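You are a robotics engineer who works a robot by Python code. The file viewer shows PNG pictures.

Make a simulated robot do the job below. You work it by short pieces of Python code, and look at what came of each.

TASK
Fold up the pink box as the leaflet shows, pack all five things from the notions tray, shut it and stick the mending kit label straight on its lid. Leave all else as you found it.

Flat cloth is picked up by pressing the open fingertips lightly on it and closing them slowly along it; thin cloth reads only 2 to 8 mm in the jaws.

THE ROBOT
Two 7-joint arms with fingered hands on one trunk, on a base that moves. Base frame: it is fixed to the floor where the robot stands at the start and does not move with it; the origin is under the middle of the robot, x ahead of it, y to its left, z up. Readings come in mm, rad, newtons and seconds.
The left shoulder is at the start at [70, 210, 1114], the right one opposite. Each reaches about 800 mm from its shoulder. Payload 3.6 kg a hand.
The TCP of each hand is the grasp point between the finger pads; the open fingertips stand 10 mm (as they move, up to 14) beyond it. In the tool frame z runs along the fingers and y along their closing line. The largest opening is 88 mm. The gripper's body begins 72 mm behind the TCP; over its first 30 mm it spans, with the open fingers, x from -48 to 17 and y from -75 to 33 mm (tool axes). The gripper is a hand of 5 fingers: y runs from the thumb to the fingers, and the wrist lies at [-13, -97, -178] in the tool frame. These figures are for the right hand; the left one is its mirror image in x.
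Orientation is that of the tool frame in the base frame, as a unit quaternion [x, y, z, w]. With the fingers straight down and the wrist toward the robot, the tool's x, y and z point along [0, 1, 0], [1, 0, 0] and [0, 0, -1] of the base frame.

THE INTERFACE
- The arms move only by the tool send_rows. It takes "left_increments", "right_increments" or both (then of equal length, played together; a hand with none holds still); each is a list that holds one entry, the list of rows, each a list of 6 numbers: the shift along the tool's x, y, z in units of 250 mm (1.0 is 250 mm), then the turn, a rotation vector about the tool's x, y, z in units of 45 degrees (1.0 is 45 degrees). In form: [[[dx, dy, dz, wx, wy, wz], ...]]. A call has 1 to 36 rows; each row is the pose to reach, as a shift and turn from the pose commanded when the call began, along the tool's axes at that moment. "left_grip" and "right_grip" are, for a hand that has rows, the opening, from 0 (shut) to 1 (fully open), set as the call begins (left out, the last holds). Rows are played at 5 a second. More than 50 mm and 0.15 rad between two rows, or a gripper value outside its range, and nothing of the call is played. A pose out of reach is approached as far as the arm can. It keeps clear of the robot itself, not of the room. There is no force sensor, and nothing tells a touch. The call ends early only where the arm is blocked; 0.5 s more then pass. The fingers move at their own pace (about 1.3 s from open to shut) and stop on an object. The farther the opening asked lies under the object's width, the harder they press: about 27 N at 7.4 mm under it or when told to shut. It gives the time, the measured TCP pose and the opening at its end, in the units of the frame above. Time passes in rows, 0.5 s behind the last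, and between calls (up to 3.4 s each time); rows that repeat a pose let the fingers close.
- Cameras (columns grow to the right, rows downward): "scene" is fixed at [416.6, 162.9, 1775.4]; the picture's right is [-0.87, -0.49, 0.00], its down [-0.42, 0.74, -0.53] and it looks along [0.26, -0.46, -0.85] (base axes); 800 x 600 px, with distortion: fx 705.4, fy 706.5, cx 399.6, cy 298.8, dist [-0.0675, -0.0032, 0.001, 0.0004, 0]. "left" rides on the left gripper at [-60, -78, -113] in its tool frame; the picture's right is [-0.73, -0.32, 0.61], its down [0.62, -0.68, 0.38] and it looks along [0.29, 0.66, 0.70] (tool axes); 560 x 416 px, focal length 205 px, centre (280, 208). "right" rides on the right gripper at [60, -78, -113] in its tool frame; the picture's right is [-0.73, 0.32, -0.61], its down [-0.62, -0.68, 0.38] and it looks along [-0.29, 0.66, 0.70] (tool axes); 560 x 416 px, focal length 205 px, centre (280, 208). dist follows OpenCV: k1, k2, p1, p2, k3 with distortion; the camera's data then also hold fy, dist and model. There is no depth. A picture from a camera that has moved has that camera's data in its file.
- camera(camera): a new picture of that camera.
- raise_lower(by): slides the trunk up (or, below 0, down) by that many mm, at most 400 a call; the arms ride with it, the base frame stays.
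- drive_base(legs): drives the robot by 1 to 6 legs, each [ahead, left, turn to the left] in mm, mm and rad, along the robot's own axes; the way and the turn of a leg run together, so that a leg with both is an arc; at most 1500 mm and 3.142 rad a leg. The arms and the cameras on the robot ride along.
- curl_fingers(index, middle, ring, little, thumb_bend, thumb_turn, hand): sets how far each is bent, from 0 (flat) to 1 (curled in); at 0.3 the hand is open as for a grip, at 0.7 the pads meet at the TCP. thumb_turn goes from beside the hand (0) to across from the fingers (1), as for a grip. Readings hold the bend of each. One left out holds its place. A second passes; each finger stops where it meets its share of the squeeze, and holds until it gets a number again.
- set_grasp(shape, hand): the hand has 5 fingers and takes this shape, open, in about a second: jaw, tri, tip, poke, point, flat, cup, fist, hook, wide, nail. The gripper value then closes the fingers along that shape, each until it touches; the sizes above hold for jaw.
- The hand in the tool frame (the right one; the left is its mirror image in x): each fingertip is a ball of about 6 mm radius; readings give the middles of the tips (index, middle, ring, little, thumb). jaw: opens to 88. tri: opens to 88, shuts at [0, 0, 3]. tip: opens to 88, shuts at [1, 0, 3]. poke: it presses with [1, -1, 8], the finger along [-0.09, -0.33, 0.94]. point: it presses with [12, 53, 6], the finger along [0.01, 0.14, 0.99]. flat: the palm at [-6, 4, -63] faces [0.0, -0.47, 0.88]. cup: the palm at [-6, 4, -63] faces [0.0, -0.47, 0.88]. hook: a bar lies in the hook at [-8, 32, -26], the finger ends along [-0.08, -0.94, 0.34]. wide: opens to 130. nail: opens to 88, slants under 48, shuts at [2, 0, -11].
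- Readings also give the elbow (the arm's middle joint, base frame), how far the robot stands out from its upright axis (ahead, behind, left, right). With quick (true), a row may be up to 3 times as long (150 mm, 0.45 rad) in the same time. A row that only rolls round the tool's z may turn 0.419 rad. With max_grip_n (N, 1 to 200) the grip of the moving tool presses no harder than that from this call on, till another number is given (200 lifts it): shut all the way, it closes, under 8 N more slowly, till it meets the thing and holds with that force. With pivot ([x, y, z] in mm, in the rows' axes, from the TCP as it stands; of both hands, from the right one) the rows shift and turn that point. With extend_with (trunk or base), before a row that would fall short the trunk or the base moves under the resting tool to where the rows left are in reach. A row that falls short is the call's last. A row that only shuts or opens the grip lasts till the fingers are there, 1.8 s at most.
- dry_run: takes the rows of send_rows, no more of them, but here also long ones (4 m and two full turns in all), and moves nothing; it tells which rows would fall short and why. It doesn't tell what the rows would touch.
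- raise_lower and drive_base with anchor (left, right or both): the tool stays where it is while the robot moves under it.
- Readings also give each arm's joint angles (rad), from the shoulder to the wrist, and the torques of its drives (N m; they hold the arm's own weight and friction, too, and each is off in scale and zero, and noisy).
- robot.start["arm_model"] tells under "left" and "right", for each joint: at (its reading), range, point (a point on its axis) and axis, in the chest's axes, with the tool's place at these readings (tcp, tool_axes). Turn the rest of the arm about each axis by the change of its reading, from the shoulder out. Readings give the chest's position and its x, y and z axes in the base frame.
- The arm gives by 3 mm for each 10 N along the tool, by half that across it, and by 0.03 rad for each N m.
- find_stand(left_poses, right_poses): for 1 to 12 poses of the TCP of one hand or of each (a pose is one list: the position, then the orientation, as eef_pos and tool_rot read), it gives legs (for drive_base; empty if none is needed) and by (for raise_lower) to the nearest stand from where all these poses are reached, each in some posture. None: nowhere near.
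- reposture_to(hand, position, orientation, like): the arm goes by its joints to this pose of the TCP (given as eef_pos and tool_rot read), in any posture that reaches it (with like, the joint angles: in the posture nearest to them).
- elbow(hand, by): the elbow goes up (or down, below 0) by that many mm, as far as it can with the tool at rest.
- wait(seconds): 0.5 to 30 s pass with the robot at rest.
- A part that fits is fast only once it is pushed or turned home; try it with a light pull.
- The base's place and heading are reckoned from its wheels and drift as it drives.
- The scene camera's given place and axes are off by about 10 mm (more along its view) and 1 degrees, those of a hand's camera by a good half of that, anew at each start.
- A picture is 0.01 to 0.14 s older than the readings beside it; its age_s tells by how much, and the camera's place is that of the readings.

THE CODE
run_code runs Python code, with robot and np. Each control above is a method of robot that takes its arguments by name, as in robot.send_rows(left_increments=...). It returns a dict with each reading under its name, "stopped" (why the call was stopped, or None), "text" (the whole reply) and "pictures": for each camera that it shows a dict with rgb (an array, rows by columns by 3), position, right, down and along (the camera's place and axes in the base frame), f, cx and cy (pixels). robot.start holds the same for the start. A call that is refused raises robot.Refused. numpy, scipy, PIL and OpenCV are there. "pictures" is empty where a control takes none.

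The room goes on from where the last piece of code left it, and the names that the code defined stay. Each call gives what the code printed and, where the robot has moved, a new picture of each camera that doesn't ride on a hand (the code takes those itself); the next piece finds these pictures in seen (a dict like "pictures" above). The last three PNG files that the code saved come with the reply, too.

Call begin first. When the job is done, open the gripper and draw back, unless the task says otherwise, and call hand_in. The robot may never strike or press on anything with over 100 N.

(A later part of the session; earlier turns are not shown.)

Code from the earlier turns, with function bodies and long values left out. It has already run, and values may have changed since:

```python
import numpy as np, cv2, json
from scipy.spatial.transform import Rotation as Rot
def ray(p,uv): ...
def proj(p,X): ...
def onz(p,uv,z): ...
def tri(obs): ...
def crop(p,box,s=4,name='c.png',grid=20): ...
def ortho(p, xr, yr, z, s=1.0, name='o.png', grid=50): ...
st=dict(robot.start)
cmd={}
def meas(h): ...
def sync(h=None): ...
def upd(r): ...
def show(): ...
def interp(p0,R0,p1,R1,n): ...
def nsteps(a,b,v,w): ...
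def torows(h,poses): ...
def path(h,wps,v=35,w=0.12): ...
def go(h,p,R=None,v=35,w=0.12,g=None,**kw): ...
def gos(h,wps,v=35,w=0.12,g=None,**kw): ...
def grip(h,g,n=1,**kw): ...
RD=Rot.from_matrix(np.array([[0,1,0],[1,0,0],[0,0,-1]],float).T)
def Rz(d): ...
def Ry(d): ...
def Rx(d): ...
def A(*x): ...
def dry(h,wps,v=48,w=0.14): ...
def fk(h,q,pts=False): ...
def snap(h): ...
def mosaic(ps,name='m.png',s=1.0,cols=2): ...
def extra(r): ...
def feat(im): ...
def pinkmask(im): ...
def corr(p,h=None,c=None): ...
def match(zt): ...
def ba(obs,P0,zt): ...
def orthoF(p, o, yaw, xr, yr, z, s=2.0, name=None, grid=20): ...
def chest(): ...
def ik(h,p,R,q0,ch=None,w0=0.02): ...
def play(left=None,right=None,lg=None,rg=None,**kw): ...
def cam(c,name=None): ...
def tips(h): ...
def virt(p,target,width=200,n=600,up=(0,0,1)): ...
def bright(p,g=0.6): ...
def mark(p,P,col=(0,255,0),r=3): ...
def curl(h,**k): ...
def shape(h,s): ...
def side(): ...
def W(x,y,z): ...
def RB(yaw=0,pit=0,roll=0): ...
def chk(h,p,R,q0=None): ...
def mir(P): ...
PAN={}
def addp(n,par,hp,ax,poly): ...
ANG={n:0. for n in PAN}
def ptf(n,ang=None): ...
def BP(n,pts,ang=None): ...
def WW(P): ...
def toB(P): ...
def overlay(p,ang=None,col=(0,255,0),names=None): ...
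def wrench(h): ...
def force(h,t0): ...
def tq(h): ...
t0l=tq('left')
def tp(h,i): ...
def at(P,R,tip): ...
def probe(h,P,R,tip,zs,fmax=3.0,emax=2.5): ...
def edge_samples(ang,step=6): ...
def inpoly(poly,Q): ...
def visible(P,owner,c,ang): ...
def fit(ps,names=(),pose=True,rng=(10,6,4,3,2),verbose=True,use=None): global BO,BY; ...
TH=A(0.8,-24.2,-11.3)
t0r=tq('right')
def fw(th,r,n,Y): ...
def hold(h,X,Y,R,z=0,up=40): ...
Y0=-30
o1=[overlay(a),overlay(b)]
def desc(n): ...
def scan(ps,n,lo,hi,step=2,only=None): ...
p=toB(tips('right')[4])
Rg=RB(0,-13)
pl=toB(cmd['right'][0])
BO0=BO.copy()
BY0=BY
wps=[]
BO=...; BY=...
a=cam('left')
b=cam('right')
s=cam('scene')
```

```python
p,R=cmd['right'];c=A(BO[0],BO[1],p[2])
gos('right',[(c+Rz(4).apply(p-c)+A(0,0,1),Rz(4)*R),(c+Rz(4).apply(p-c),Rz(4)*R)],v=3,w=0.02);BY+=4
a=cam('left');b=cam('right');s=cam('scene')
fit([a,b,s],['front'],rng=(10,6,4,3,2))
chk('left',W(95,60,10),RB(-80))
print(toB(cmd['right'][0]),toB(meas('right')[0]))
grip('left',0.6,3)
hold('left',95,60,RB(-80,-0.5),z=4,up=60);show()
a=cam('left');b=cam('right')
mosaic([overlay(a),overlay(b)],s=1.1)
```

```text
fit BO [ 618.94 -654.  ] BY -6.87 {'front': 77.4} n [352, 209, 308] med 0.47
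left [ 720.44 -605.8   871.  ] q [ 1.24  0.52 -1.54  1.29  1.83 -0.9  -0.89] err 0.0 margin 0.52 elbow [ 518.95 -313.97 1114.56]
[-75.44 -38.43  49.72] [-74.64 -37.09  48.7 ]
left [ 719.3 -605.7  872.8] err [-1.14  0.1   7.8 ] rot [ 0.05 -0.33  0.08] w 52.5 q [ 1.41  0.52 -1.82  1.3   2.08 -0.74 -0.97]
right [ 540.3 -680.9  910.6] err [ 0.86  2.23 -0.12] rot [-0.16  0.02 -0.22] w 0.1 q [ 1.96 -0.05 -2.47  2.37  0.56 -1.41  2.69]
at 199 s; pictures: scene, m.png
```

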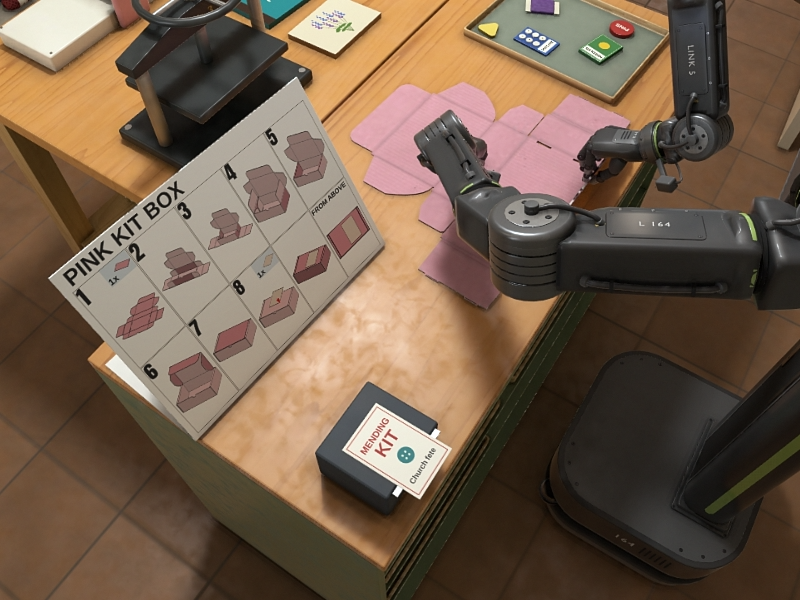

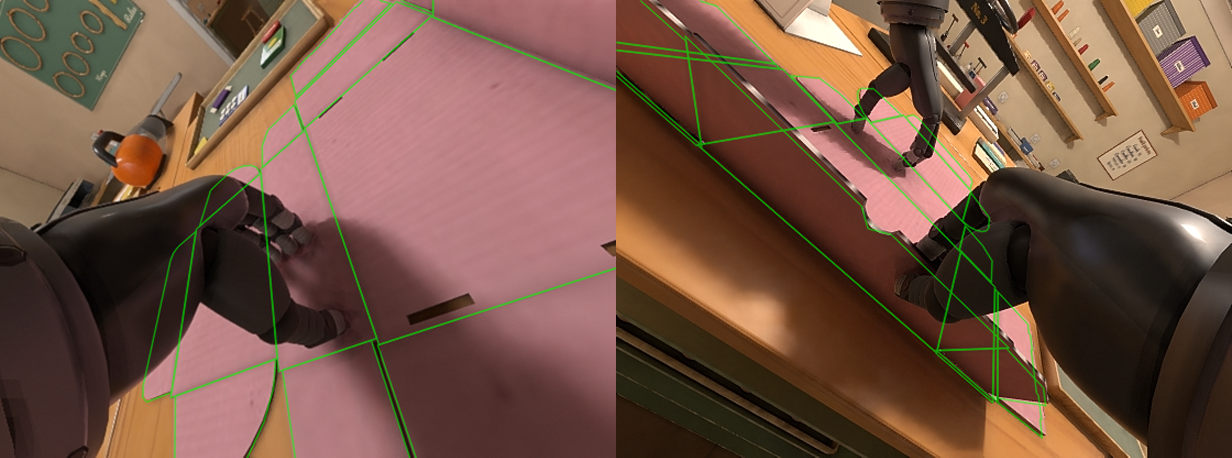

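```python
P0=toB(cmd['right'][0]);R0=cmd['right'][1];Hb=A(69.3,P0[1],1)
def tilt(ph,k=0.8): return (WW(Hb+Ry(ph).apply(P0-Hb)),Rz(BY)*Ry(ph*k)*Rz(-BY)*R0)
t0r=tq('right')
gos('right',[tilt(p) for p in [6,12,18,24,30]],v=8,w=0.05);show()
a=cam('left');b=cam('right')
mosaic([a,b],s=1.2)
```

```text
left [ 719.7 -605.9  872.9] err [-0.74 -0.1   7.9 ] rot [ 0.05 -0.33  0.08] w 50.2 q [ 1.42  0.52 -1.84  1.29  2.1  -0.74 -0.98]
right [ 583.3 -687.5  974.4] err [ 0.42  0.87 -2.16] rot [-0.07 -0.02 -0.1 ] w 0.1 q [ 2.11  0.33 -2.26  2.15  1.21 -0.92  1.89]
at 201 s; pictures: scene, m.png
```

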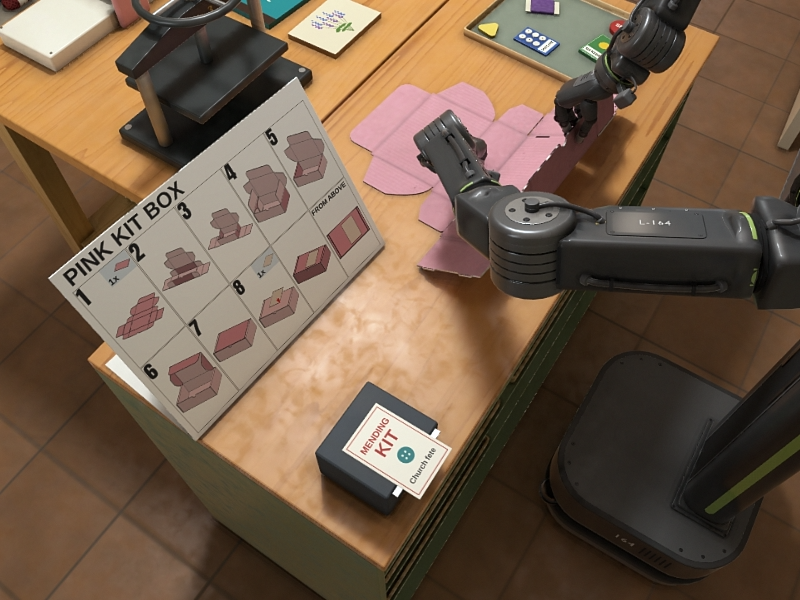

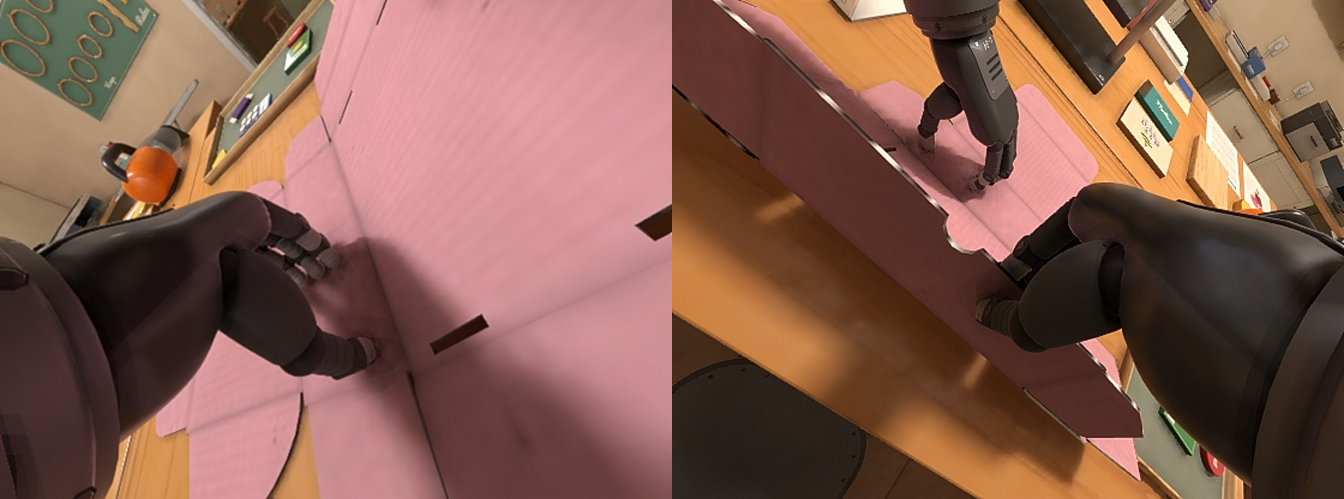

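```python
def rotB(h,axis,deg,piv):
    p,R=cmd[h];Q=Rz(BY)*Rot.from_rotvec(np.radians(deg)*np.array(axis,float))*Rz(-BY)
    return (piv+Q.apply(p-piv),Q*R)
p,R=cmd['left'];piv=p+R.apply([18,30,2])
pl,Rl=rotB('left',(0,1,0),22,piv)
Q=Rz(BY)*Rx(-4)*Rz(-BY);pl=piv+Q.apply(pl-piv)+A(0,0,1.5);Rl=Q*Rl
chk('left',pl,Rl)
gos('left',[(pl,Rl)],v=5,w=0.05);print(toB(tips('left')))
gos('right',[tilt(p) for p in [36,42,48,54]],v=8,w=0.05);show()
a=cam('left');b=cam('right')
mosaic([a,b],s=1.2)
```

```text
left [ 722.82 -605.43  873.1 ] q [ 1.26  0.25 -1.56  0.65  2.21 -1.32 -1.12] err 0.0 margin 0.09 elbow [ 537.13 -397.61 1113.75]
[[ 98.8   27.56  17.34]
 [111.14  28.67  11.62]
 [125.38  31.24   9.86]
 [141.4   33.11  15.24]
 [ 92.01  92.38  14.53]]
left [ 724.3 -605.4  879. ] err [1.48 0.03 5.9 ] rot [-0.88 -1.01  0.07] w 52.4 q [ 1.32  0.28 -1.69  0.71  2.35 -1.26 -1.14]
right [ 636.5 -694.6 1005.1] err [-1.31  0.39 -2.64] rot [0.19 0.18 0.11] w 0.6 q [ 2.    0.36 -2.13  1.69  1.88 -1.03  1.13]
at 206 s; pictures: scene, m.png
```

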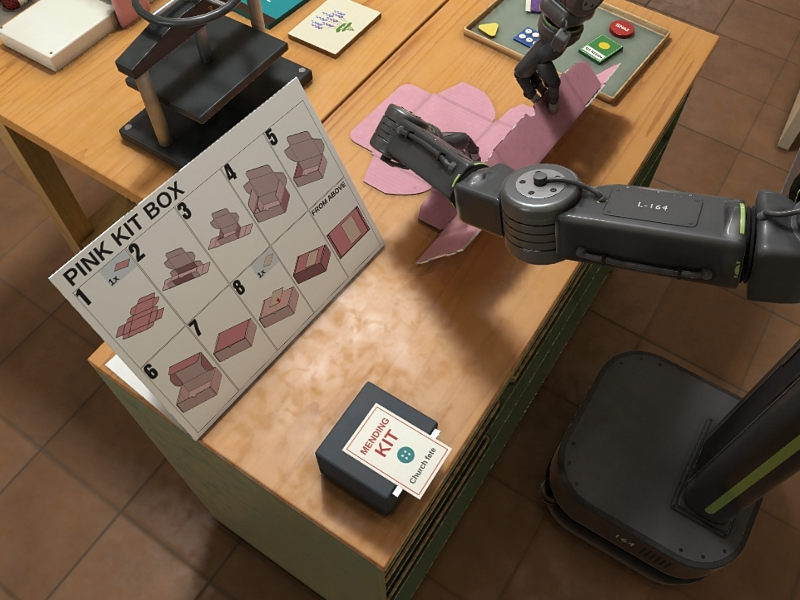

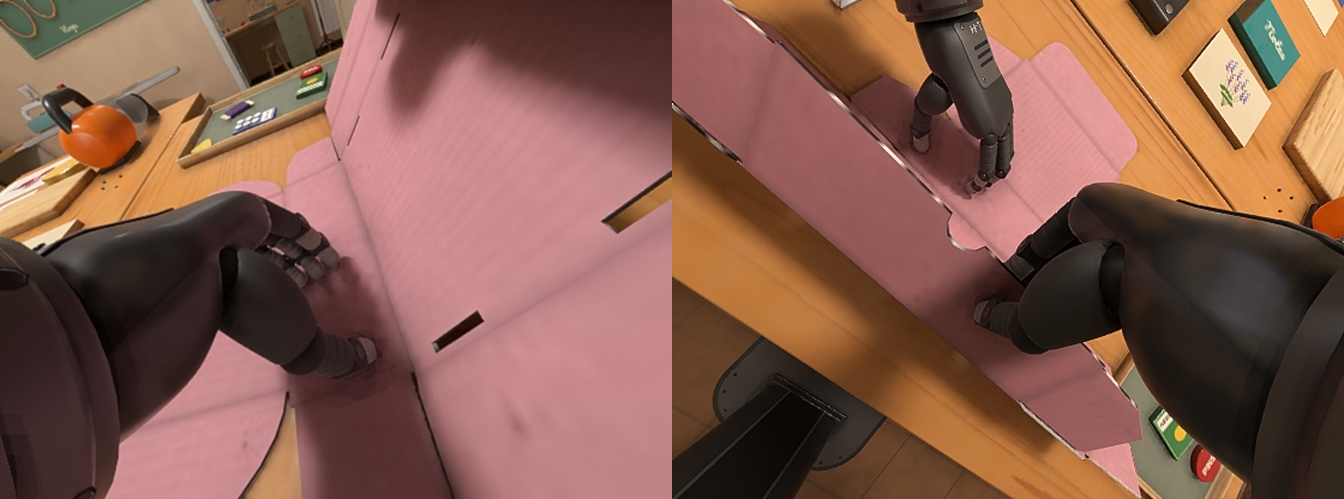

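```python
gos('right',[tilt(p) for p in [46,38,30,24]],v=10,w=0.06)
gos('left',[(cmd['left'][0]+A(0,0,40),None),(W(90,120,170),RB(-65,0)),(W(0,170,190),RB(-45,0))],v=25)
gos('right',[tilt(p) for p in [18,12,6,0]],v=8,w=0.05);show()
a=cam('left');b=cam('right');s=cam('scene')
scan([a,b,s],'back',0,45)
fit([a,b,s],['front','back','lid','tuck'],rng=(10,6,4,3,2))
mosaic([overlay(a),overlay(b)],s=1.3)
```

```text
left [ 639.2 -486.7 1050. ] err [-0.07 -1.48 -1.  ] rot [ 0.07 -0.22 -0.43] w 52.4 q [ 2.05  1.11 -2.05  2.12  1.63 -0.78  0.14]
right [ 539.8 -681.3  909.1] err [ 0.36  1.83 -1.62] rot [ 0.15 -0.15 -0.1 ] w 0.6 q [ 1.95 -0.05 -2.48  2.37  0.55 -1.42  2.69]
scan back 18.0 score 45.5 median 15.5
fit BO [ 620.6  -655.36] BY -7.18 {'front': 78.3, 'back': 18.6, 'lid': -1.5, 'tuck': 3.1} n [331, 216, 253] med 0.47
at 214 s; pictures: scene, m.png
```

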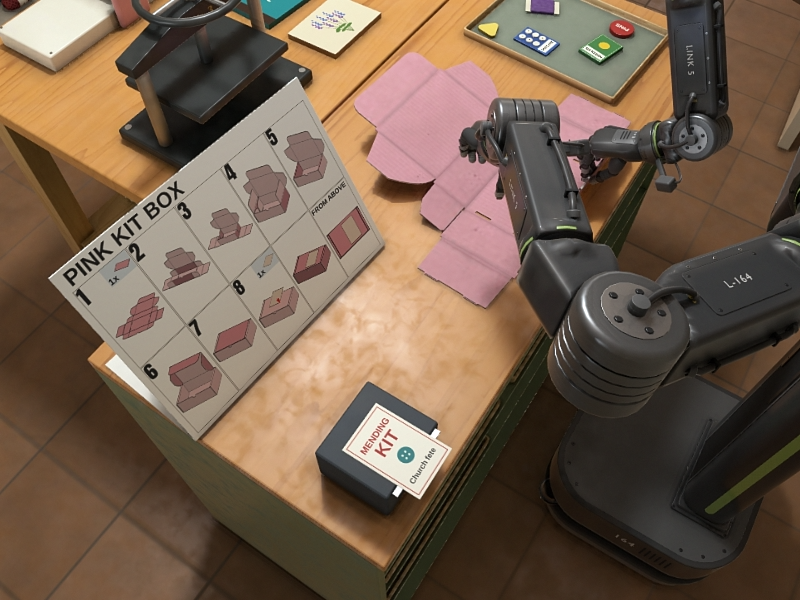

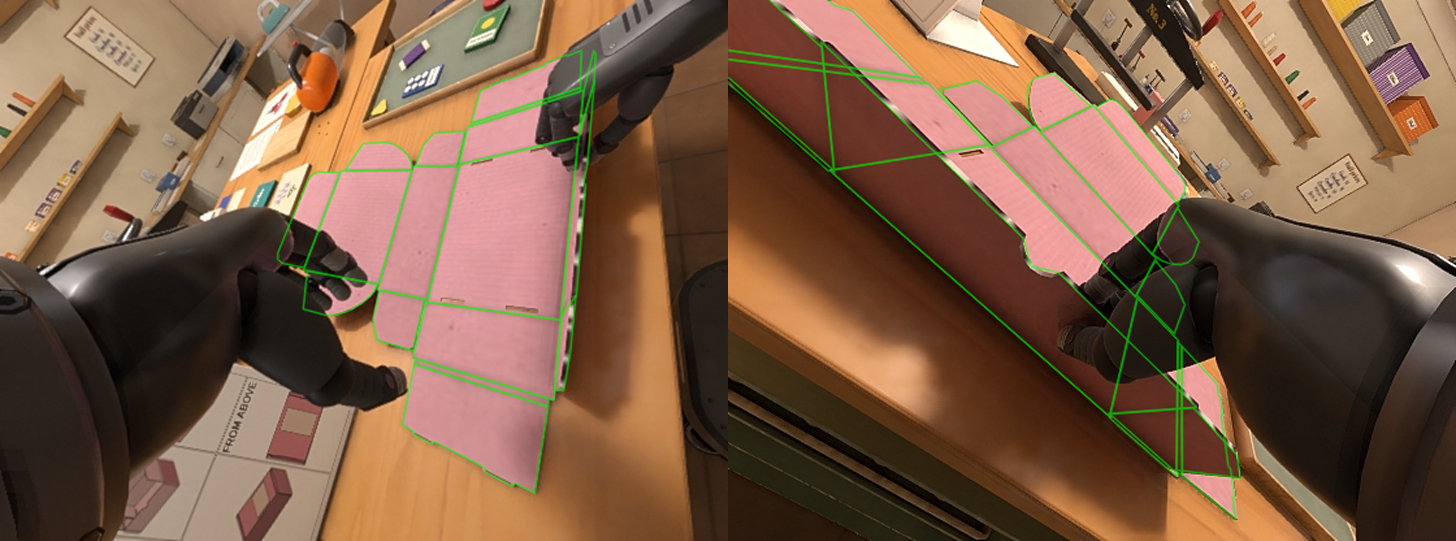

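```python
MCP=A([9,27,-72],[-8,27,-73],[-23,25,-73],[-37,21,-72]);FL=[(42,22,15),(42,23,15),(40,22,15),(33,18,14)]
def finger(i,tip):
    m=MCP[i];d=(tip-m)[1:];L=FL[i];best=None
    for b in np.radians(np.arange(0,116,3)):
        v=A(L[0]+L[1]*np.cos(b)+L[2]*np.cos(1.7*b),-(L[1]*np.sin(b)+L[2]*np.sin(1.7*b)));e=abs(np.linalg.norm(v)-np.linalg.norm(d))
        if best is None or e<best[0]: best=(e,b,v)
    _,b,v=best;a=np.arctan2(d[0],d[1])-np.arctan2(v[1],v[0])
    p1=m+A((tip[0]-m[0])*.4,L[0]*np.sin(a),L[0]*np.cos(a));p2=p1+A((tip[0]-m[0])*.3,L[1]*np.sin(a-b),L[1]*np.cos(a-b))
    return [m,p1,p2,tip]
def handmodel(h,ft=None,nail=False):
    ft=np.array(ft if ft is not None else st[h+'_fingertips'],float).copy()
    if h=='left': ft[:,0]*=-1
    S_=[]
    def seg(n,a,b,r0,r1,k=4):
        for t in np.linspace(0,1,k): S_.append((n,a+(b-a)*t,r0+(r1-r0)*t))
    for i,n in enumerate(['idx','mid','ring','lit']):
        J=finger(i,ft[i]);seg(n,J[0],J[1],9,7,5);seg(n,J[1],J[2],7,6.5,3);seg(n+'T',J[2],J[3],6.5,6,3)
    b=A(5,-26,-84);t=ft[4];u=(t-b)/np.linalg.norm(t-b);L=np.linalg.norm(t-b)
    if nail: ip=t+A(0,-18,-6)
    else:
        w=A(0,-1,0)-u*(-u[1]);w/=np.linalg.norm(w);hh=min(14,np.sqrt(max(90**2-L**2,0))*0.4);ip=t-u*np.sqrt(19**2-hh**2)+w*hh
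    mc=b+(ip-b)*0.58
    seg('thB',b+(mc-b)*.15,b+(mc-b)*.7,14,13,3);seg('th',mc,ip,8.5,7,4);seg('thT',ip,t,7,7,3)
    for x in [4,-13,-31]: seg('palm',A(x,-45,-108),A(x,18,-75),19,14,5)
    seg('flange',A(-13,-62,-131),A(-13,-97,-178),36,47,3)
    S_.append(('cam',A(63,-85,-121),24));S_.append(('cam',A(35,-85,-135),12))
    N=np.array([s[0] for s in S_]);P=np.array([s[1] for s in S_]);Rr=np.array([s[2] for s in S_],float)
    if h=='left': P[:,0]*=-1
    return N,P,Rr
def polydist(poly,Q):
    ins=inpoly(poly,Q);d=np.full(len(Q),1e9)
    for i in range(len(poly)):
        a=poly[i,:2];b=poly[(i+1)%len(poly),:2];t=np.clip((Q[:,:2]-a)@(b-a)/((b-a)@(b-a)),0,1)
        d=np.minimum(d,np.linalg.norm(Q[:,:2]-a-t[:,None]*(b-a),axis=1))
    return np.sqrt(np.where(ins,0,d)**2+Q[:,2]**2)
def clear(hm,pose,ang=None,thr=8,other=None):
    N,P,Rr=hm;Pw=pose[0]+pose[1].apply(P);Pb=toB(Pw);out={}
    def add(nm,d):
        for n in set(N[d<thr]): out[f'{n}-{nm}']=round(float(d[N==n].min()))
    for n in PAN:
        R,t=ptf(n,ang);add(n,polydist(PAN[n][3],(Pb-t-A(0,0,1.5))@R)-Rr-1)
    add('table',np.where(Pw[:,0]+Rr>488+0.0665*(Pw[:,1]+650),Pb[:,2]-Rr,99))
    if other is not None:
        (N2,P2,R2),po=other;Q=po[0]+po[1].apply(P2)
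        add('OTHER',(np.linalg.norm(Pw[:,None]-Q[None],axis=2)-R2[None]).min(1)-Rr-10)
    return out
def plan(h,wps,hm,angs=None,other=None,thr=8,q0=None):
    q=np.array(q0 if q0 is not None else st[h+'_joint angles'])
    for i,w in enumerate(wps):
        q,e,m,el=ik(h,w[0],w[1],q)
        ang=dict(ANG)
        if angs: ang.update(angs[i])
        print(i,toB(w[0]).round(0),'q',q.round(1),'e%.0f m%.2f'%(e,m),clear(hm,w,ang,thr,other))
FLAT=[[10,88,-25],[-8,90,-25],[-25,87,-25],[-42,72,-35],[0.8,-24.2,-11.3]]
hmR=handmodel('right',FLAT,True)
def bk(th,r,Y,n):
    t=np.radians(th);return W(69.3+r*np.cos(t)+n*np.sin(t),Y,1+r*np.sin(t)-n*np.cos(t))
def Rroll(th,yaw,pit): return Rz(BY)*Ry(-th)*Rz(yaw)*Ry(pit)*RD
hmL=handmodel('left');poseL=(W(-15,58,11),RB(-70,-0.5));print(clear(hmL,poseL))
TH=A(0.8,-24.2,-11.3)
ths=[19,19,30,45,60,75,90,105,120,130];rolls=[19,19,28,40,50,56,60,60,60,60]
wps=[at(bk(t,124,-175 if i==0 else -135,18 if i<2 else 8.5),Rroll(r,75,-22),TH) for i,(t,r) in enumerate(zip(ths,rolls))]
plan('right',wps,hmR,[{'back':t} for t in ths],(hmL,poseL))
print(clear(hmL,poseL,{**ANG,'back':125}),clear(hmL,poseL,{**ANG,'back':125,'lid':15}))
```

```text
{'thT-base': -1, 'ringT-base': 2, 'idxT-base': 0, 'midT-base': 0, 'thT-table': 1, 'ringT-table': 5, 'idxT-table': 2, 'midT-table': 2}
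0 [ 200. -149.   26.] q [ 1.7  0.4 -2.6  1.1 -2.  -0.8  3. ] e143 m0.00 {}
1 [ 200. -109.   26.] q [ 1.7  0.4 -2.6  1.1 -1.9 -0.7  3. ] e130 m0.00 {'th-dustR': -6}
2 [ 188. -109.   58.] q [ 1.7  0.5 -2.6  1.3 -1.9 -0.7  3. ] e62 m0.00 {'thT-dustR': 0, 'th-dustR': -7}
3 [ 170. -109.   87.] q [ 1.7  0.7 -2.3  1.5 -2.  -0.5  2.9] e0 m0.13 {'thT-dustR': -1, 'th-dustR': -7}
4 [ 145. -109.  109.] q [ 1.5  0.9 -2.1  1.7 -1.9 -0.4  2.5] e0 m0.50 {'thT-dustR': -1, 'th-dustR': -6}
5 [ 115. -109.  124.] q [ 1.4  1.  -1.9  1.8 -1.8 -0.3  2.2] e0 m0.67 {'thT-dustR': -1, 'th-dustR': -6}
6 [  83. -109.  131.] q [ 1.2  1.1 -1.7  2.  -1.7 -0.3  2. ] e0 m0.53 {'litT-lid': 7, 'litT-tuck': 7, 'thT-dustR': -2, 'th-dustR': -5}
7 [  50. -109.  129.] q [ 1.   1.1 -1.5  2.1 -1.6 -0.2  1.7] e0 m0.42 {'ringT-lid': -6, 'lit-lid': 0, 'midT-lid': 3, 'litT-lid': 0, 'ring-lid': -3, 'litT-tuck': -6, 'ringT-tuck': -1, 'ring-tuck': 0, 'lit-tuck': -6, 'thT-dustR': -4, 'th-dustR': -5}
8 [  20. -109.  119.] q [ 0.9  1.2 -1.5  2.2 -1.5 -0.3  1.6] e0 m0.34 {'ringT-lid': 7, 'lit-lid': 6, 'midT-lid': -7, 'mid-lid': -7, 'idx-lid': 7, 'ring-lid': -6, 'idxT-lid': 1, 'lit-tuck': 6, 'mid-tuck': 1, 'ring-tuck': -4, 'midT-tuck': 3, 'thT-dustR': -5, 'mid-dustR': 6, 'th-dustR': -6, 'palm-dustR': 4, 'thB-dustR': 7, 'ring-dustR': -2}
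9 [   1. -109.  107.] q [ 0.8  1.2 -1.5  2.2 -1.5 -0.3  1.5] e0 m0.30 {'midT-lid': 5, 'mid-lid': -8, 'idx-lid': -4, 'ring-lid': 4, 'idxT-lid': -7, 'mid-tuck': -5, 'idx-tuck': 7, 'ring-tuck': 6, 'thT-dustR': -5, 'mid-dustR': -3, 'th-dustR': -7, 'palm-dustR': -3, 'thB-dustR': 2, 'ring-dustR': 5}
{'thT-base': -1, 'ringT-base': 2, 'idxT-base': 0, 'midT-base': 0, 'litT-back': 4, 'ring-back': 2, 'lit-back': -7, 'lit-lid': -7, 'mid-lid': -1, 'palm-lid': -12, 'flange-lid': -13, 'ring-lid': -8, 'flange-tuck': 5, 'flange-dustL': -36, 'palm-dustL': -13, 'thT-table': 1, 'ringT-table': 5, 'idxT-table': 2, 'midT-table': 2} {'thT-base': -1, 'ringT-base': 2, 'idxT-base': 0, 'midT-base': 0, 'litT-back': 4, 'ring-back': 2, 'lit-back': -7, 'lit-lid': -6, 'mid-lid': -8, 'idx-lid': -1, 'palm-lid': -17, 'flange-lid': 1, 'thB-lid': 0, 'ring-lid': -7, 'cam-dustL': 7, 'thB-dustL': 6, 'flange-dustL': -8, 'palm-dustL': -15, 'thT-table': 1, 'ringT-table': 5, 'idxT-table': 2, 'midT-table': 2}
at 214 s; pictures: none, as the robot has not moved
```

```python
grip('left',1.0,3)
hold('left',30,50,RB(-80,-0.5),z=2,up=110)
go('right',cmd['right'][0],g=0.9);grip('right',0.9,4);TJ=tp('right',4);print(st['right_fingertips'])
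hmR=handmodel('right');hmL=handmodel('left')
ths=[77,90,105,115,125];pits=[-13,-10,-5,0,0]
wps=[at(fw(t,56,8.5 if t>80 else 14,-50),RB(0,p),TJ) for t,p in zip(ths,pits)]
plan('right',wps,hmR,[{'front':t} for t in ths],(hmL,meas('left')))
```

```text
[[5.2, 45.6, 3.1], [-8.4, 46.0, 3.1], [-23.4, 45.6, -0.2], [-36.2, 46.0, -15.1], [0.2, -47.1, 1.8]]
0 [-50. -50.  65.] q [ 1.9  0.1 -2.4  2.3  0.6 -1.4  2.6] e0 m0.00 {'thT-front': 6}
1 [-32. -50.  67.] q [ 1.9  0.2 -2.3  2.3  0.6 -1.4  2.4] e0 m0.04 {'thT-front': 0, 'th-front': 6}
2 [-16. -50.  63.] q [ 1.8  0.3 -2.2  2.2  0.7 -1.3  2.2] e0 m0.11 {'thT-front': 0}
3 [ -6. -50.  57.] q [ 1.8  0.4 -2.2  2.1  0.8 -1.3  2.1] e0 m0.16 {'thT-front': 0}
4 [  3. -50.  54.] q [ 1.7  0.4 -2.1  2.1  0.8 -1.3  2. ] e0 m0.16 {'thT-front': 0}
at 227 s; pictures: scene
```

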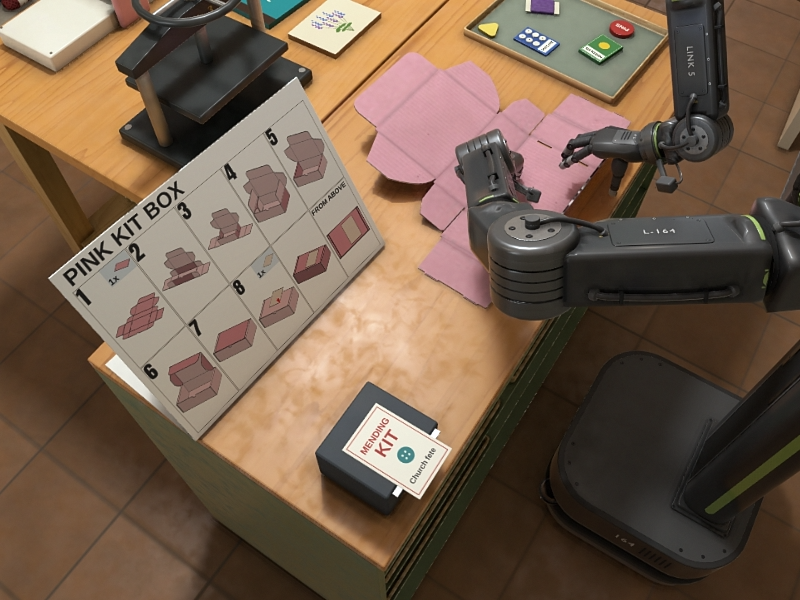

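```python
a=cam('left');b=cam('right');fit([a,b],['front'],rng=(6,4,3,2))
def look(names,scans=(),cams=('left','right'),s=1.1,rng=(6,4,3,2),pose=True,img=True):
    ps=[cam(c) for c in cams]
    for n,lo,hi in scans: scan(ps,n,lo,hi,only=[n] if n in('front','back','sideL','sideR') else None)
    fit(ps,names,rng=rng,pose=pose)
    if img: mosaic([overlay(p) for p in ps if p['h']!='scene'],s=s)
    return ps
gos('right',[at(fw(t,56,8.5 if t>80 else 14,-50),RB(0,p),TJ) for t,p in zip([77,90,105,115,123],[-8,-5,-3,0,0])],v=7)
look(['front'],[('front',105,135)],img=False)
gos('right',[at(fw(t,56,8.5,-50),RB(0,0),TJ) for t in [110,95,80,68]],v=10)
look(['front'],[('front',70,110)])
upd(robot.wait(seconds=5));look(['front'],img=False);
```

```text
fit BO [ 621.11 -656.08] BY -7.22 {'front': 77.4} n [157, 167] med 0.47
scan front 119.0 score 4.8 median 1.3
fit BO [ 619.2  -656.29] BY -7.16 {'front': 121.7} n [107, 125] med 0.49
scan front 94.0 score 5.4 median 1.1
fit BO [ 619.78 -656.72] BY -7.03 {'front': 92.7} n [179, 148] med 0.48
fit BO [ 619.75 -657.04] BY -7.05 {'front': 92.6} n [181, 147] med 0.48
at 244 s; pictures: scene, m.png
```

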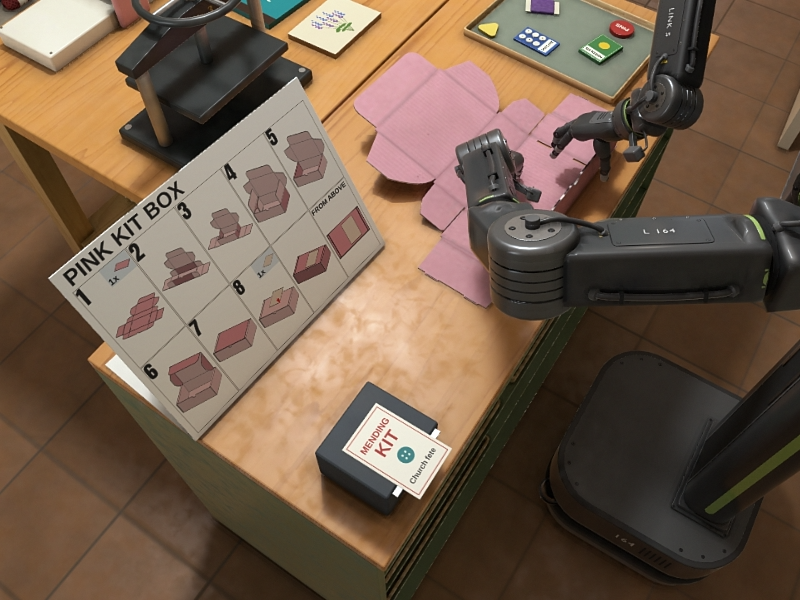

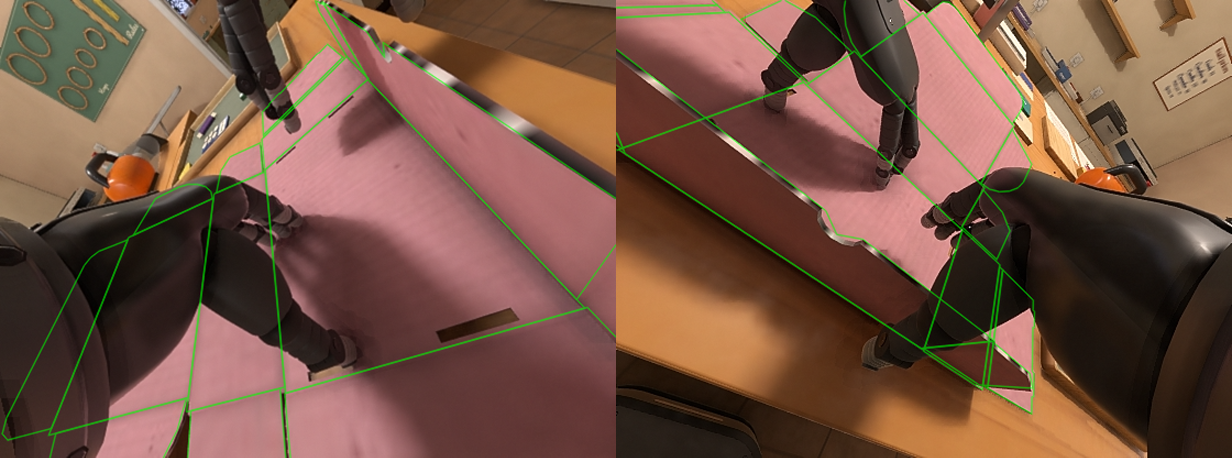

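```python
gos('right',[(cmd['right'][0]+A(0,0,70),None),(W(40,-130,190),RB(10,0))])
shape('right','hook');upd(robot.wait(seconds=1.5));print(st['right_fingertips'],st['right_bend'])
ps=look(['front','back','lid','tuck'],img=False)
hmR=handmodel('right');hmL=handmodel('left')
for X,Y,roll,pit in [(-10,55,25,0),(-20,55,30,0),(-15,55,35,0),(-15,70,30,-6)]:
    pose=(W(X,Y,11),Rroll(roll,-88,pit));chk('left',*pose)
    print(clear(hmL,pose,{**ANG,'back':120,'lid':15},thr=15))
HK=A(-8,39,-22)
def tuckedge(th,dl=0,Y=-10,dr=0):
    return WW(BP('tuck',[(336+dr,Y)],{**ANG,'back':th,'lid':dl,'tuck':dl*0.3})[0])
c0,C0=chest()
for dz in [0,-80,-150]:
    for pit in [0,-10,-20]:
        w=at(tuckedge(19,0,-30,22),RB(10,pit),HK);q,e,m,el=ik('right',*w,st['right_joint angles'],(c0+A(0,0,dz),C0));print(dz,pit,q,round(e),round(m,2))
```

```text
[[7.8, 28.2, -13.8], [-8.2, 31.1, -7.8], [-24.6, 26.0, -13.5], [-39.1, 18.6, -25.9], [40.9, 40.8, -35.3]] [0.59, 0.53, 0.58, 0.67, 0.73, 0.14]
fit BO [ 620.93 -655.31] BY -7.13 {'front': 92.0, 'back': 17.9, 'lid': -0.0, 'tuck': -0.8} n [178, 219] med 0.43
left [ 617.83 -599.5   872.  ] q [ 1.18  0.83 -1.7   2.01  0.95 -0.56 -0.37] err 0.0 margin 0.51 elbow [ 466.32 -231.76 1121.21]
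{'ringT-base': 13, 'midT-base': 5, 'thT-base': 0, 'idx-base': 13, 'idxT-base': 0, 'thB-front': 5, 'idx-front': 9, 'palm-front': 6, 'lit-lid': -3, 'palm-lid': -15, 'litT-lid': 14, 'flange-lid': -13, 'ring-lid': 10, 'flange-tuck': -4, 'flange-dustL': -24, 'palm-dustL': -17, 'thT-sideL': 1, 'thT-table': 3, 'idxT-table': 2, 'midT-table': 7}
left [ 607.91 -598.26  872.  ] q [ 1.12  0.87 -1.68  2.08  0.71 -0.56 -0.25] err 0.0 margin 0.43 elbow [ 455.01 -223.63 1112.16]
{'ringT-base': 15, 'midT-base': 6, 'thT-base': 0, 'idx-base': 12, 'idxT-base': 0, 'mid-front': 10, 'idx-front': -6, 'th-front': 12, 'palm-front': -8, 'thB-front': -9, 'flange-lid': -1, 'lit-lid': 10, 'palm-lid': -1, 'flange-tuck': 2, 'thB-efL': 5, 'th-efL': 14, 'flange-dustL': -6, 'palm-dustL': -2, 'thT-sideL': 1, 'thT-table': 2, 'idx-table': 14, 'idxT-table': 2, 'midT-table': 8}
left [ 612.87 -598.88  872.  ] q [ 1.07  0.87 -1.66  2.09  0.54 -0.55 -0.19] err 0.0 margin 0.42 elbow [ 448.66 -221.58 1103.34]
{'midT-base': 7, 'thT-base': 0, 'th-base': 15, 'idx-base': 11, 'idxT-base': 0, 'mid-front': 8, 'idx-front': -6, 'th-front': 14, 'palm-front': -10, 'thB-front': -13, 'flange-lid': 6, 'lit-lid': 11, 'palm-lid': 4, 'flange-tuck': 8, 'thB-efL': 5, 'palm-efL': 11, 'flange-dustL': 1, 'palm-dustL': 3, 'thT-sideL': 1, 'th-sideL': 15, 'thT-table': 2, 'idx-table': 13, 'idxT-table': 2, 'midT-table': 9}
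left [ 614.73 -583.99  872.  ] q [ 1.12  0.94 -1.69  2.03  0.96 -0.38 -0.51] err 0.0 margin 0.48 elbow [ 441.94 -207.92 1118.54]
{'thT-base': 3, 'idxT-base': 4, 'midT-base': 11, 'mid-front': 14, 'thB-front': -5, 'idx-front': -3, 'palm-front': -5, 'lit-lid': 6, 'palm-lid': 1, 'thB-efL': -5, 'palm-efL': 4, 'flange-dustL': -8, 'palm-dustL': -4, 'thT-sideL': -4, 'th-sideL': 11, 'thT-table': -2, 'th-table': 13, 'idxT-table': 7, 'midT-table': 13}
0 0 [ 1.42 -0.06 -1.86  0.36  1.54 -0.75  0.44] 37 0.33
0 -10 [ 1.36 -0.18 -1.67  0.12  1.34 -0.56  0.36] 4 0.09
0 -20 [ 1.31  0.03 -1.62  0.56  0.68 -0.51  0.98] 0 0.43
-80 0 [ 1.56 -0.06 -1.77  0.36  1.52 -0.89  0.39] 23 0.33
-80 -10 [ 1.51  0.02 -1.63  0.54  1.15 -0.76  0.61] 0 0.42
-80 -20 [ 1.46  0.13 -1.63  0.78  0.78 -0.67  0.96] 0 0.53
-150 0 [ 1.67 -0.06 -1.75  0.36  1.57 -1.    0.36] 23 0.33
-150 -10 [ 1.63  0.03 -1.63  0.56  1.25 -0.86  0.56] 0 0.43
-150 -20 [ 1.59  0.16 -1.64  0.84  0.92 -0.75  0.89] 0 0.56
at 252 s; pictures: scene
```

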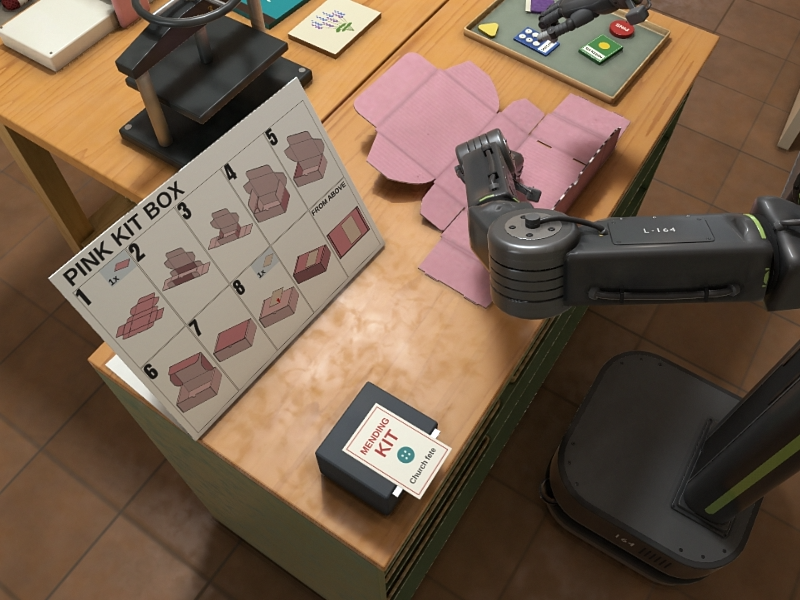

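```python
gos('left',[(cmd['left'][0]+A(0,0,30),None),(W(0,130,170),RB(-80,0))],v=25)
upd(robot.raise_lower(by=-60));sync()
shape('left','flat');upd(robot.wait(seconds=1.5));print(st['left_fingertips'],st['left_bend'])
ps=look(['front','back','lid','tuck'],img=True)
hmL=handmodel('left');ML=tp('left',1)
for X,Y,pit in [(-5,72,-15),(-10,72,-8),(-5,60,-15)]:
    pose=at(W(X,Y,8.5),RB(-88,pit),ML);chk('left',*pose)
    print(clear(hmL,pose,{**ANG,'back':120,'lid':15},thr=15))
```

```text
[[-9.2, 80.3, -19.9], [8.4, 89.0, -16.0], [26.9, 82.3, -20.1], [45.6, 62.4, -28.1], [-33.9, 47.0, -38.9]] [0.01, 0.0, 0.0, 0.02, 0.7, 0.0]
fit BO [ 622.42 -655.69] BY -7.16 {'front': 94.5, 'back': -0.4, 'lid': 19.8, 'tuck': -0.5} n [92, 129] med 0.45
left [ 625.44 -501.38  831.01] q [ 0.94  0.99 -1.28  1.66  2.11 -0.94 -1.33] err 0.0 margin 0.47 elbow [ 421.56 -195.45 1048.58]
{'ringT-base': 2, 'midT-base': 0, 'thT-base': 12, 'mid-base': 8, 'idx-base': 14, 'litT-base': 5, 'ring-base': 9, 'idxT-base': 2, 'thT-front': 14, 'thT-efL': 11, 'lit-ebL': 10, 'palm-ebL': 11, 'litT-sideL': 6, 'thT-sideL': 10, 'ringT-sideL': 14, 'ring-sideL': 14, 'ringT-table': 5, 'midT-table': 2, 'thT-table': 13, 'mid-table': 11, 'litT-table': 7, 'ring-table': 12, 'idxT-table': 4}
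left [ 620.85 -496.69  841.27] q [ 1.11  1.02 -1.44  1.75  2.01 -0.91 -1.18] err 0.0 margin 0.50 elbow [ 429.95 -191.35 1075.03]
{'ringT-base': 3, 'midT-base': 0, 'mid-base': 10, 'litT-base': 8, 'ring-base': 12, 'idxT-base': 3, 'thT-front': 9, 'thT-efL': 6, 'th-efL': 10, 'lit-ebL': 11, 'palm-ebL': 13, 'palm-dustL': 13, 'litT-sideL': 10, 'ringT-table': 6, 'midT-table': 2, 'mid-table': 13, 'litT-table': 11, 'ring-table': 14, 'idxT-table': 5}
left [ 623.94 -513.29  831.01] q [ 0.95  0.97 -1.29  1.68  2.09 -0.92 -1.3 ] err 0.0 margin 0.49 elbow [ 425.64 -199.39 1046.99]
{'ringT-base': 2, 'midT-base': 0, 'thT-base': 10, 'mid-base': 8, 'idx-base': 14, 'litT-base': 5, 'ring-base': 9, 'idxT-base': 2, 'thT-front': 11, 'lit-back': 12, 'thT-efL': 11, 'lit-ebL': 10, 'palm-ebL': 10, 'litT-sideL': 14, 'thT-sideL': 10, 'ringT-table': 5, 'midT-table': 2, 'thT-table': 13, 'mid-table': 11, 'litT-table': 7, 'ring-table': 12, 'idxT-table': 4}
at 260 s; pictures: scene, m.png
```

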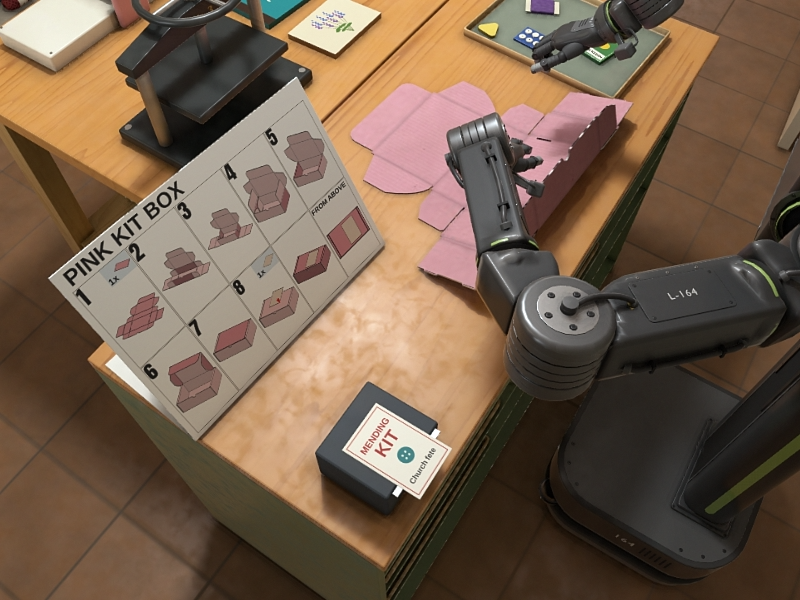

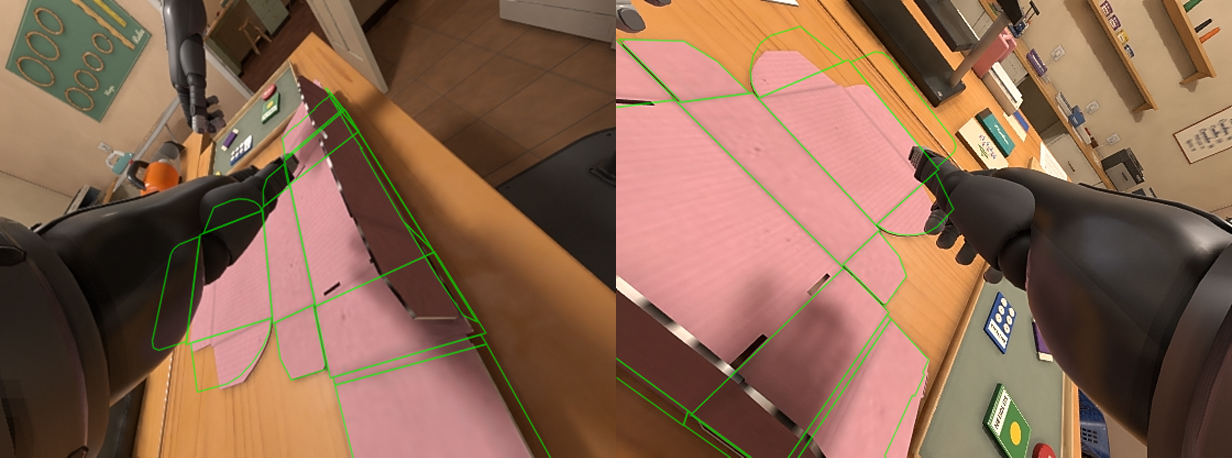

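```python
ANG.update(front=92.5,back=18,lid=0,tuck=0);BO=A(621.5,-655.5);BY=-7.15
def tiltpose(pose,ph):
    Q=Rz(BY)*Ry(ph)*Rz(-BY);c=W(69.3,0,1);return (c+Q.apply(pose[0]-c),Q*pose[1])
def lp(z): return at(W(0,70,z),RB(-88,-13),ML)
wps=[tiltpose(lp(110),18),tiltpose(lp(60),18),tiltpose(lp(16),18),tiltpose(lp(10),12),tiltpose(lp(9),6),lp(12)]
for w in wps: chk('left',*w)
gos('left',wps[:3],v=25);gos('left',wps[3:],v=6,w=0.05)
t0l=tq('left');go('left',*lp(1),v=4);show();print(force('left',t0l),toB(tips('left')))
ps=look(['front','back','lid','tuck'],cams=('left','right','scene'),rng=(10,6,4,3,2))
```

```text
left [ 655.72 -505.82  956.7 ] q [ 1.42  0.86 -1.52  1.45  2.38 -1.28 -1.03] err 0.0 margin 0.13 elbow [ 478.25 -225.53 1122.79]
left [ 640.39 -503.9   909.15] q [ 1.29  0.89 -1.48  1.49  2.31 -1.23 -1.07] err 0.0 margin 0.19 elbow [ 468.18 -220.08 1096.49]
left [ 626.9 -502.2  867.3] q [ 1.17  0.89 -1.44  1.5   2.26 -1.19 -1.12] err 0.0 margin 0.23 elbow [ 459.09 -218.26 1073.49]
left [ 625.57 -502.04  852.73] q [ 1.09  0.92 -1.37  1.56  2.18 -1.11 -1.17] err 0.0 margin 0.30 elbow [ 446.6  -210.25 1063.07]
left [ 626.88 -502.2   842.97] q [ 1.04  0.95 -1.34  1.62  2.12 -1.03 -1.22] err 0.0 margin 0.39 elbow [ 436.65 -203.34 1058.36]
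left [ 629.31 -502.51  837.39] q [ 1.    0.99 -1.33  1.67  2.09 -0.94 -1.28] err 0.0 margin 0.47 elbow [ 427.87 -196.68 1056.9 ]
left [ 627.6 -501.9  827.5] err [-1.71  0.61  1.11] rot [-0.34 -0.09  0.2 ] w 0.0 q [ 1.24  0.99 -1.69  1.66  2.31 -0.8  -1.43]
right [ 644.5 -790.9  989.1] err [-0.1 -0.4 -0.5] rot [0. 0. 0.] w 39.5 q [ 2.13  0.74 -2.19  2.16  1.1  -1.    1.47]
[-0.09  1.02  4.97] [[-20.05  77.67   6.19]
 [ -1.03  69.62   5.63]
 [ 18.23  78.67   6.89]
 [ 34.5  100.71   8.33]
 [-45.63 115.13  15.12]]
fit BO [ 621.08 -654.98] BY -7.25 {'front': 87.7, 'back': 17.3, 'lid': 1.0, 'tuck': -1.4} n [94, 201, 339] med 0.47
at 266 s; pictures: scene, m.png
```

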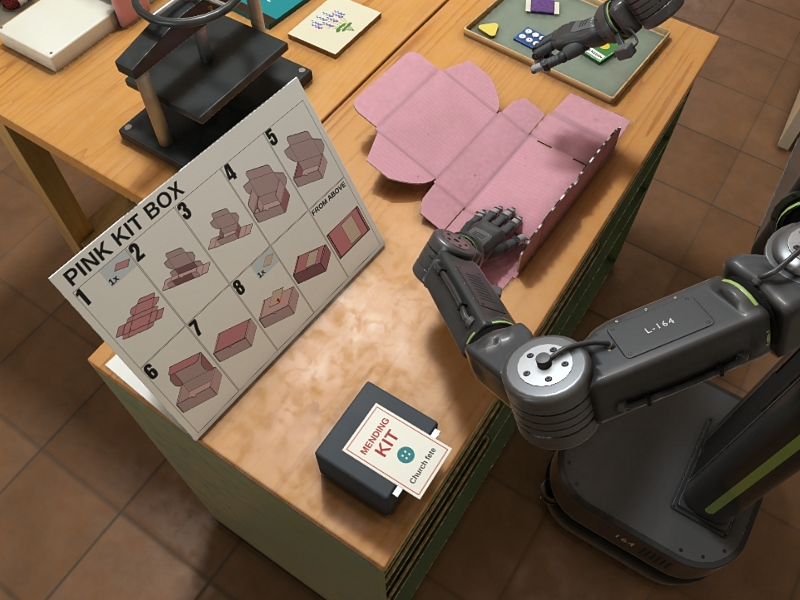

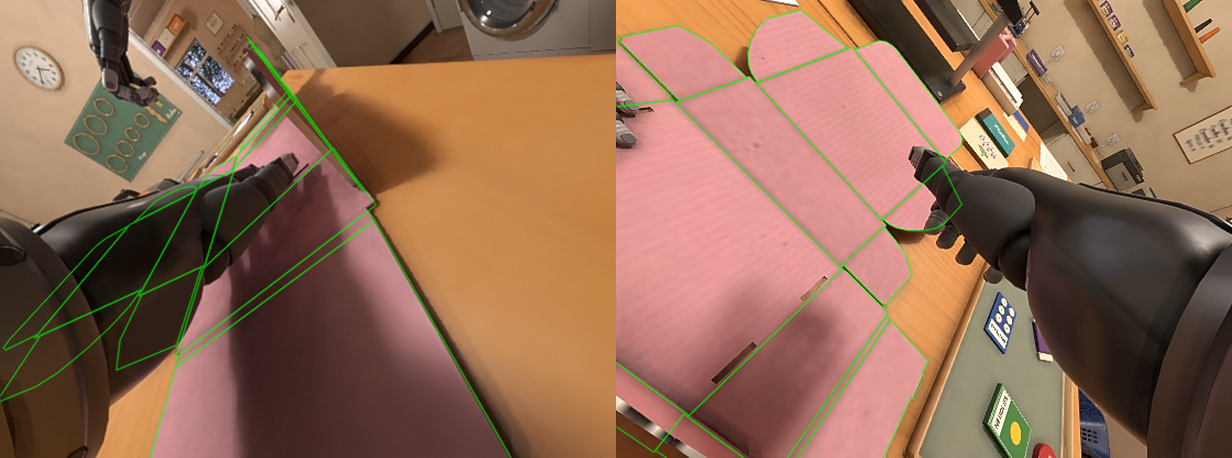

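```python
go('left',*lp(-2),v=4);print(force('left',t0l))
ANG['front']=92
curl('right',thumb_bend=0.3,thumb_turn=0.0);upd(robot.wait(seconds=1));print(st['right_fingertips'])
hmR=handmodel('right');hmL=handmodel('left')
b0=ANG['back']
def hk(th,dl,dr,dn,pit,Y=-25,yaw=5):
    t=np.radians(th+dl);P=tuckedge(th,dl,Y,dr)+Rz(BY).apply([np.sin(t)*dn,0,-np.cos(t)*dn])
    return at(P,RB(yaw,pit),HK)
seq=[(b0,0,26,-50,-18),(b0,0,26,8,-18),(b0,0,0,8,-18),(b0,0,0,0,-18),(24,12,1,0,-18),(40,18,2,0,-22),(55,18,2,0,-28),(70,18,2,0,-35),(85,18,2,0,-42),(100,18,2,0,-50),(118,18,2,0,-55)]
wps=[hk(*s) for s in seq]
plan('right',wps,hmR,[{'back':s[0],'lid':s[1],'tuck':s[1]*.3} for s in seq],(hmL,meas('left')),thr=6)
```

```text
[-0.14 -1.04  9.3 ]
[[7.8, 28.2, -13.8], [-8.2, 31.1, -7.8], [-24.6, 26.0, -13.5], [-39.1, 18.6, -25.9], [91.2, -23.9, -66.9]]
0 [303. -20. 103.] q [ 1.5  0.1 -1.6  0.8  0.8 -0.8  1.1] e0 m0.51 {}
1 [320. -20.  48.] q [ 1.4 -0.  -1.5  0.5  0.7 -0.6  0.9] e0 m0.36 {'litT-tuck': 3}
2 [295. -20.  40.] q [ 1.3  0.1 -1.5  0.8  0.6 -0.8  1.1] e0 m0.50 {'ringT-tuck': 3, 'lit-tuck': -7, 'mid-tuck': 0, 'idx-tuck': -1, 'litT-tuck': -7, 'ring-tuck': -2, 'idxT-tuck': 4}
3 [293. -20.  48.] q [ 1.3  0.1 -1.5  0.8  0.6 -0.8  1.1] e0 m0.52 {'ringT-tuck': -4, 'lit-tuck': 0, 'midT-tuck': 0, 'mid-tuck': 0, 'idx-tuck': -4, 'litT-tuck': -4, 'ring-tuck': -4, 'idxT-tuck': -4}
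4 [260. -20. 116.] q [ 1.4  0.3 -1.5  1.2  0.6 -1.   1.1] e0 m0.38 {'ringT-tuck': -4, 'lit-tuck': 1, 'midT-tuck': 0, 'mid-tuck': 0, 'idx-tuck': -4, 'litT-tuck': 1, 'ring-tuck': -4, 'idxT-tuck': -4}
5 [194. -19. 183.] q [ 1.8  0.4 -1.8  1.6  0.7 -1.1  1.5] e0 m0.27 {'ringT-tuck': -6, 'lit-tuck': 1, 'midT-tuck': -2, 'mid-tuck': 0, 'idx-tuck': -4, 'litT-tuck': 1, 'ring-tuck': -4, 'idxT-tuck': -7}
6 [137. -19. 213.] q [ 2.   0.4 -2.   1.9  0.7 -1.2  1.8] e0 m0.18 {'ringT-tuck': -7, 'lit-tuck': 1, 'midT-tuck': -4, 'mid-tuck': 0, 'idx-tuck': -4, 'litT-tuck': 1, 'ring-tuck': -4, 'idxT-tuck': -7}
7 [ 74. -19. 225.] q [ 2.2  0.3 -2.2  2.2  0.6 -1.3  2.1] e0 m0.08 {'ringT-tuck': -6, 'lit-tuck': 1, 'midT-tuck': -6, 'mid-tuck': -1, 'idx-tuck': -4, 'litT-tuck': 1, 'ring-tuck': -5, 'idxT-tuck': -6}
8 [ 10. -18. 221.] q [ 2.5 -0.  -2.3  2.4  0.7 -1.4  2.6] e1 m0.00 {'ringT-tuck': -5, 'lit-tuck': 1, 'midT-tuck': -5, 'mid-tuck': -1, 'idx-tuck': -4, 'litT-tuck': 1, 'ring-tuck': -5, 'idxT-tuck': -5}
9 [-50. -18. 199.] q [ 2.7 -0.4 -2.3  2.5  0.9 -1.4  3. ] e30 m0.00 {'ringT-tuck': -5, 'lit-tuck': 1, 'midT-tuck': -6, 'mid-tuck': -2, 'idx-tuck': -4, 'litT-tuck': 1, 'ring-tuck': -5, 'idxT-tuck': -4}
10 [-116.  -17.  152.] q [ 2.6 -0.4 -2.1  2.5  1.  -1.4  3. ] e78 m0.00 {'ringT-tuck': -6, 'lit-tuck': 2, 'midT-tuck': -6, 'mid-tuck': -3, 'idx-tuck': -5, 'litT-tuck': 2, 'ring-tuck': -6, 'idxT-tuck': -5}
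at 269 s; pictures: scene
```

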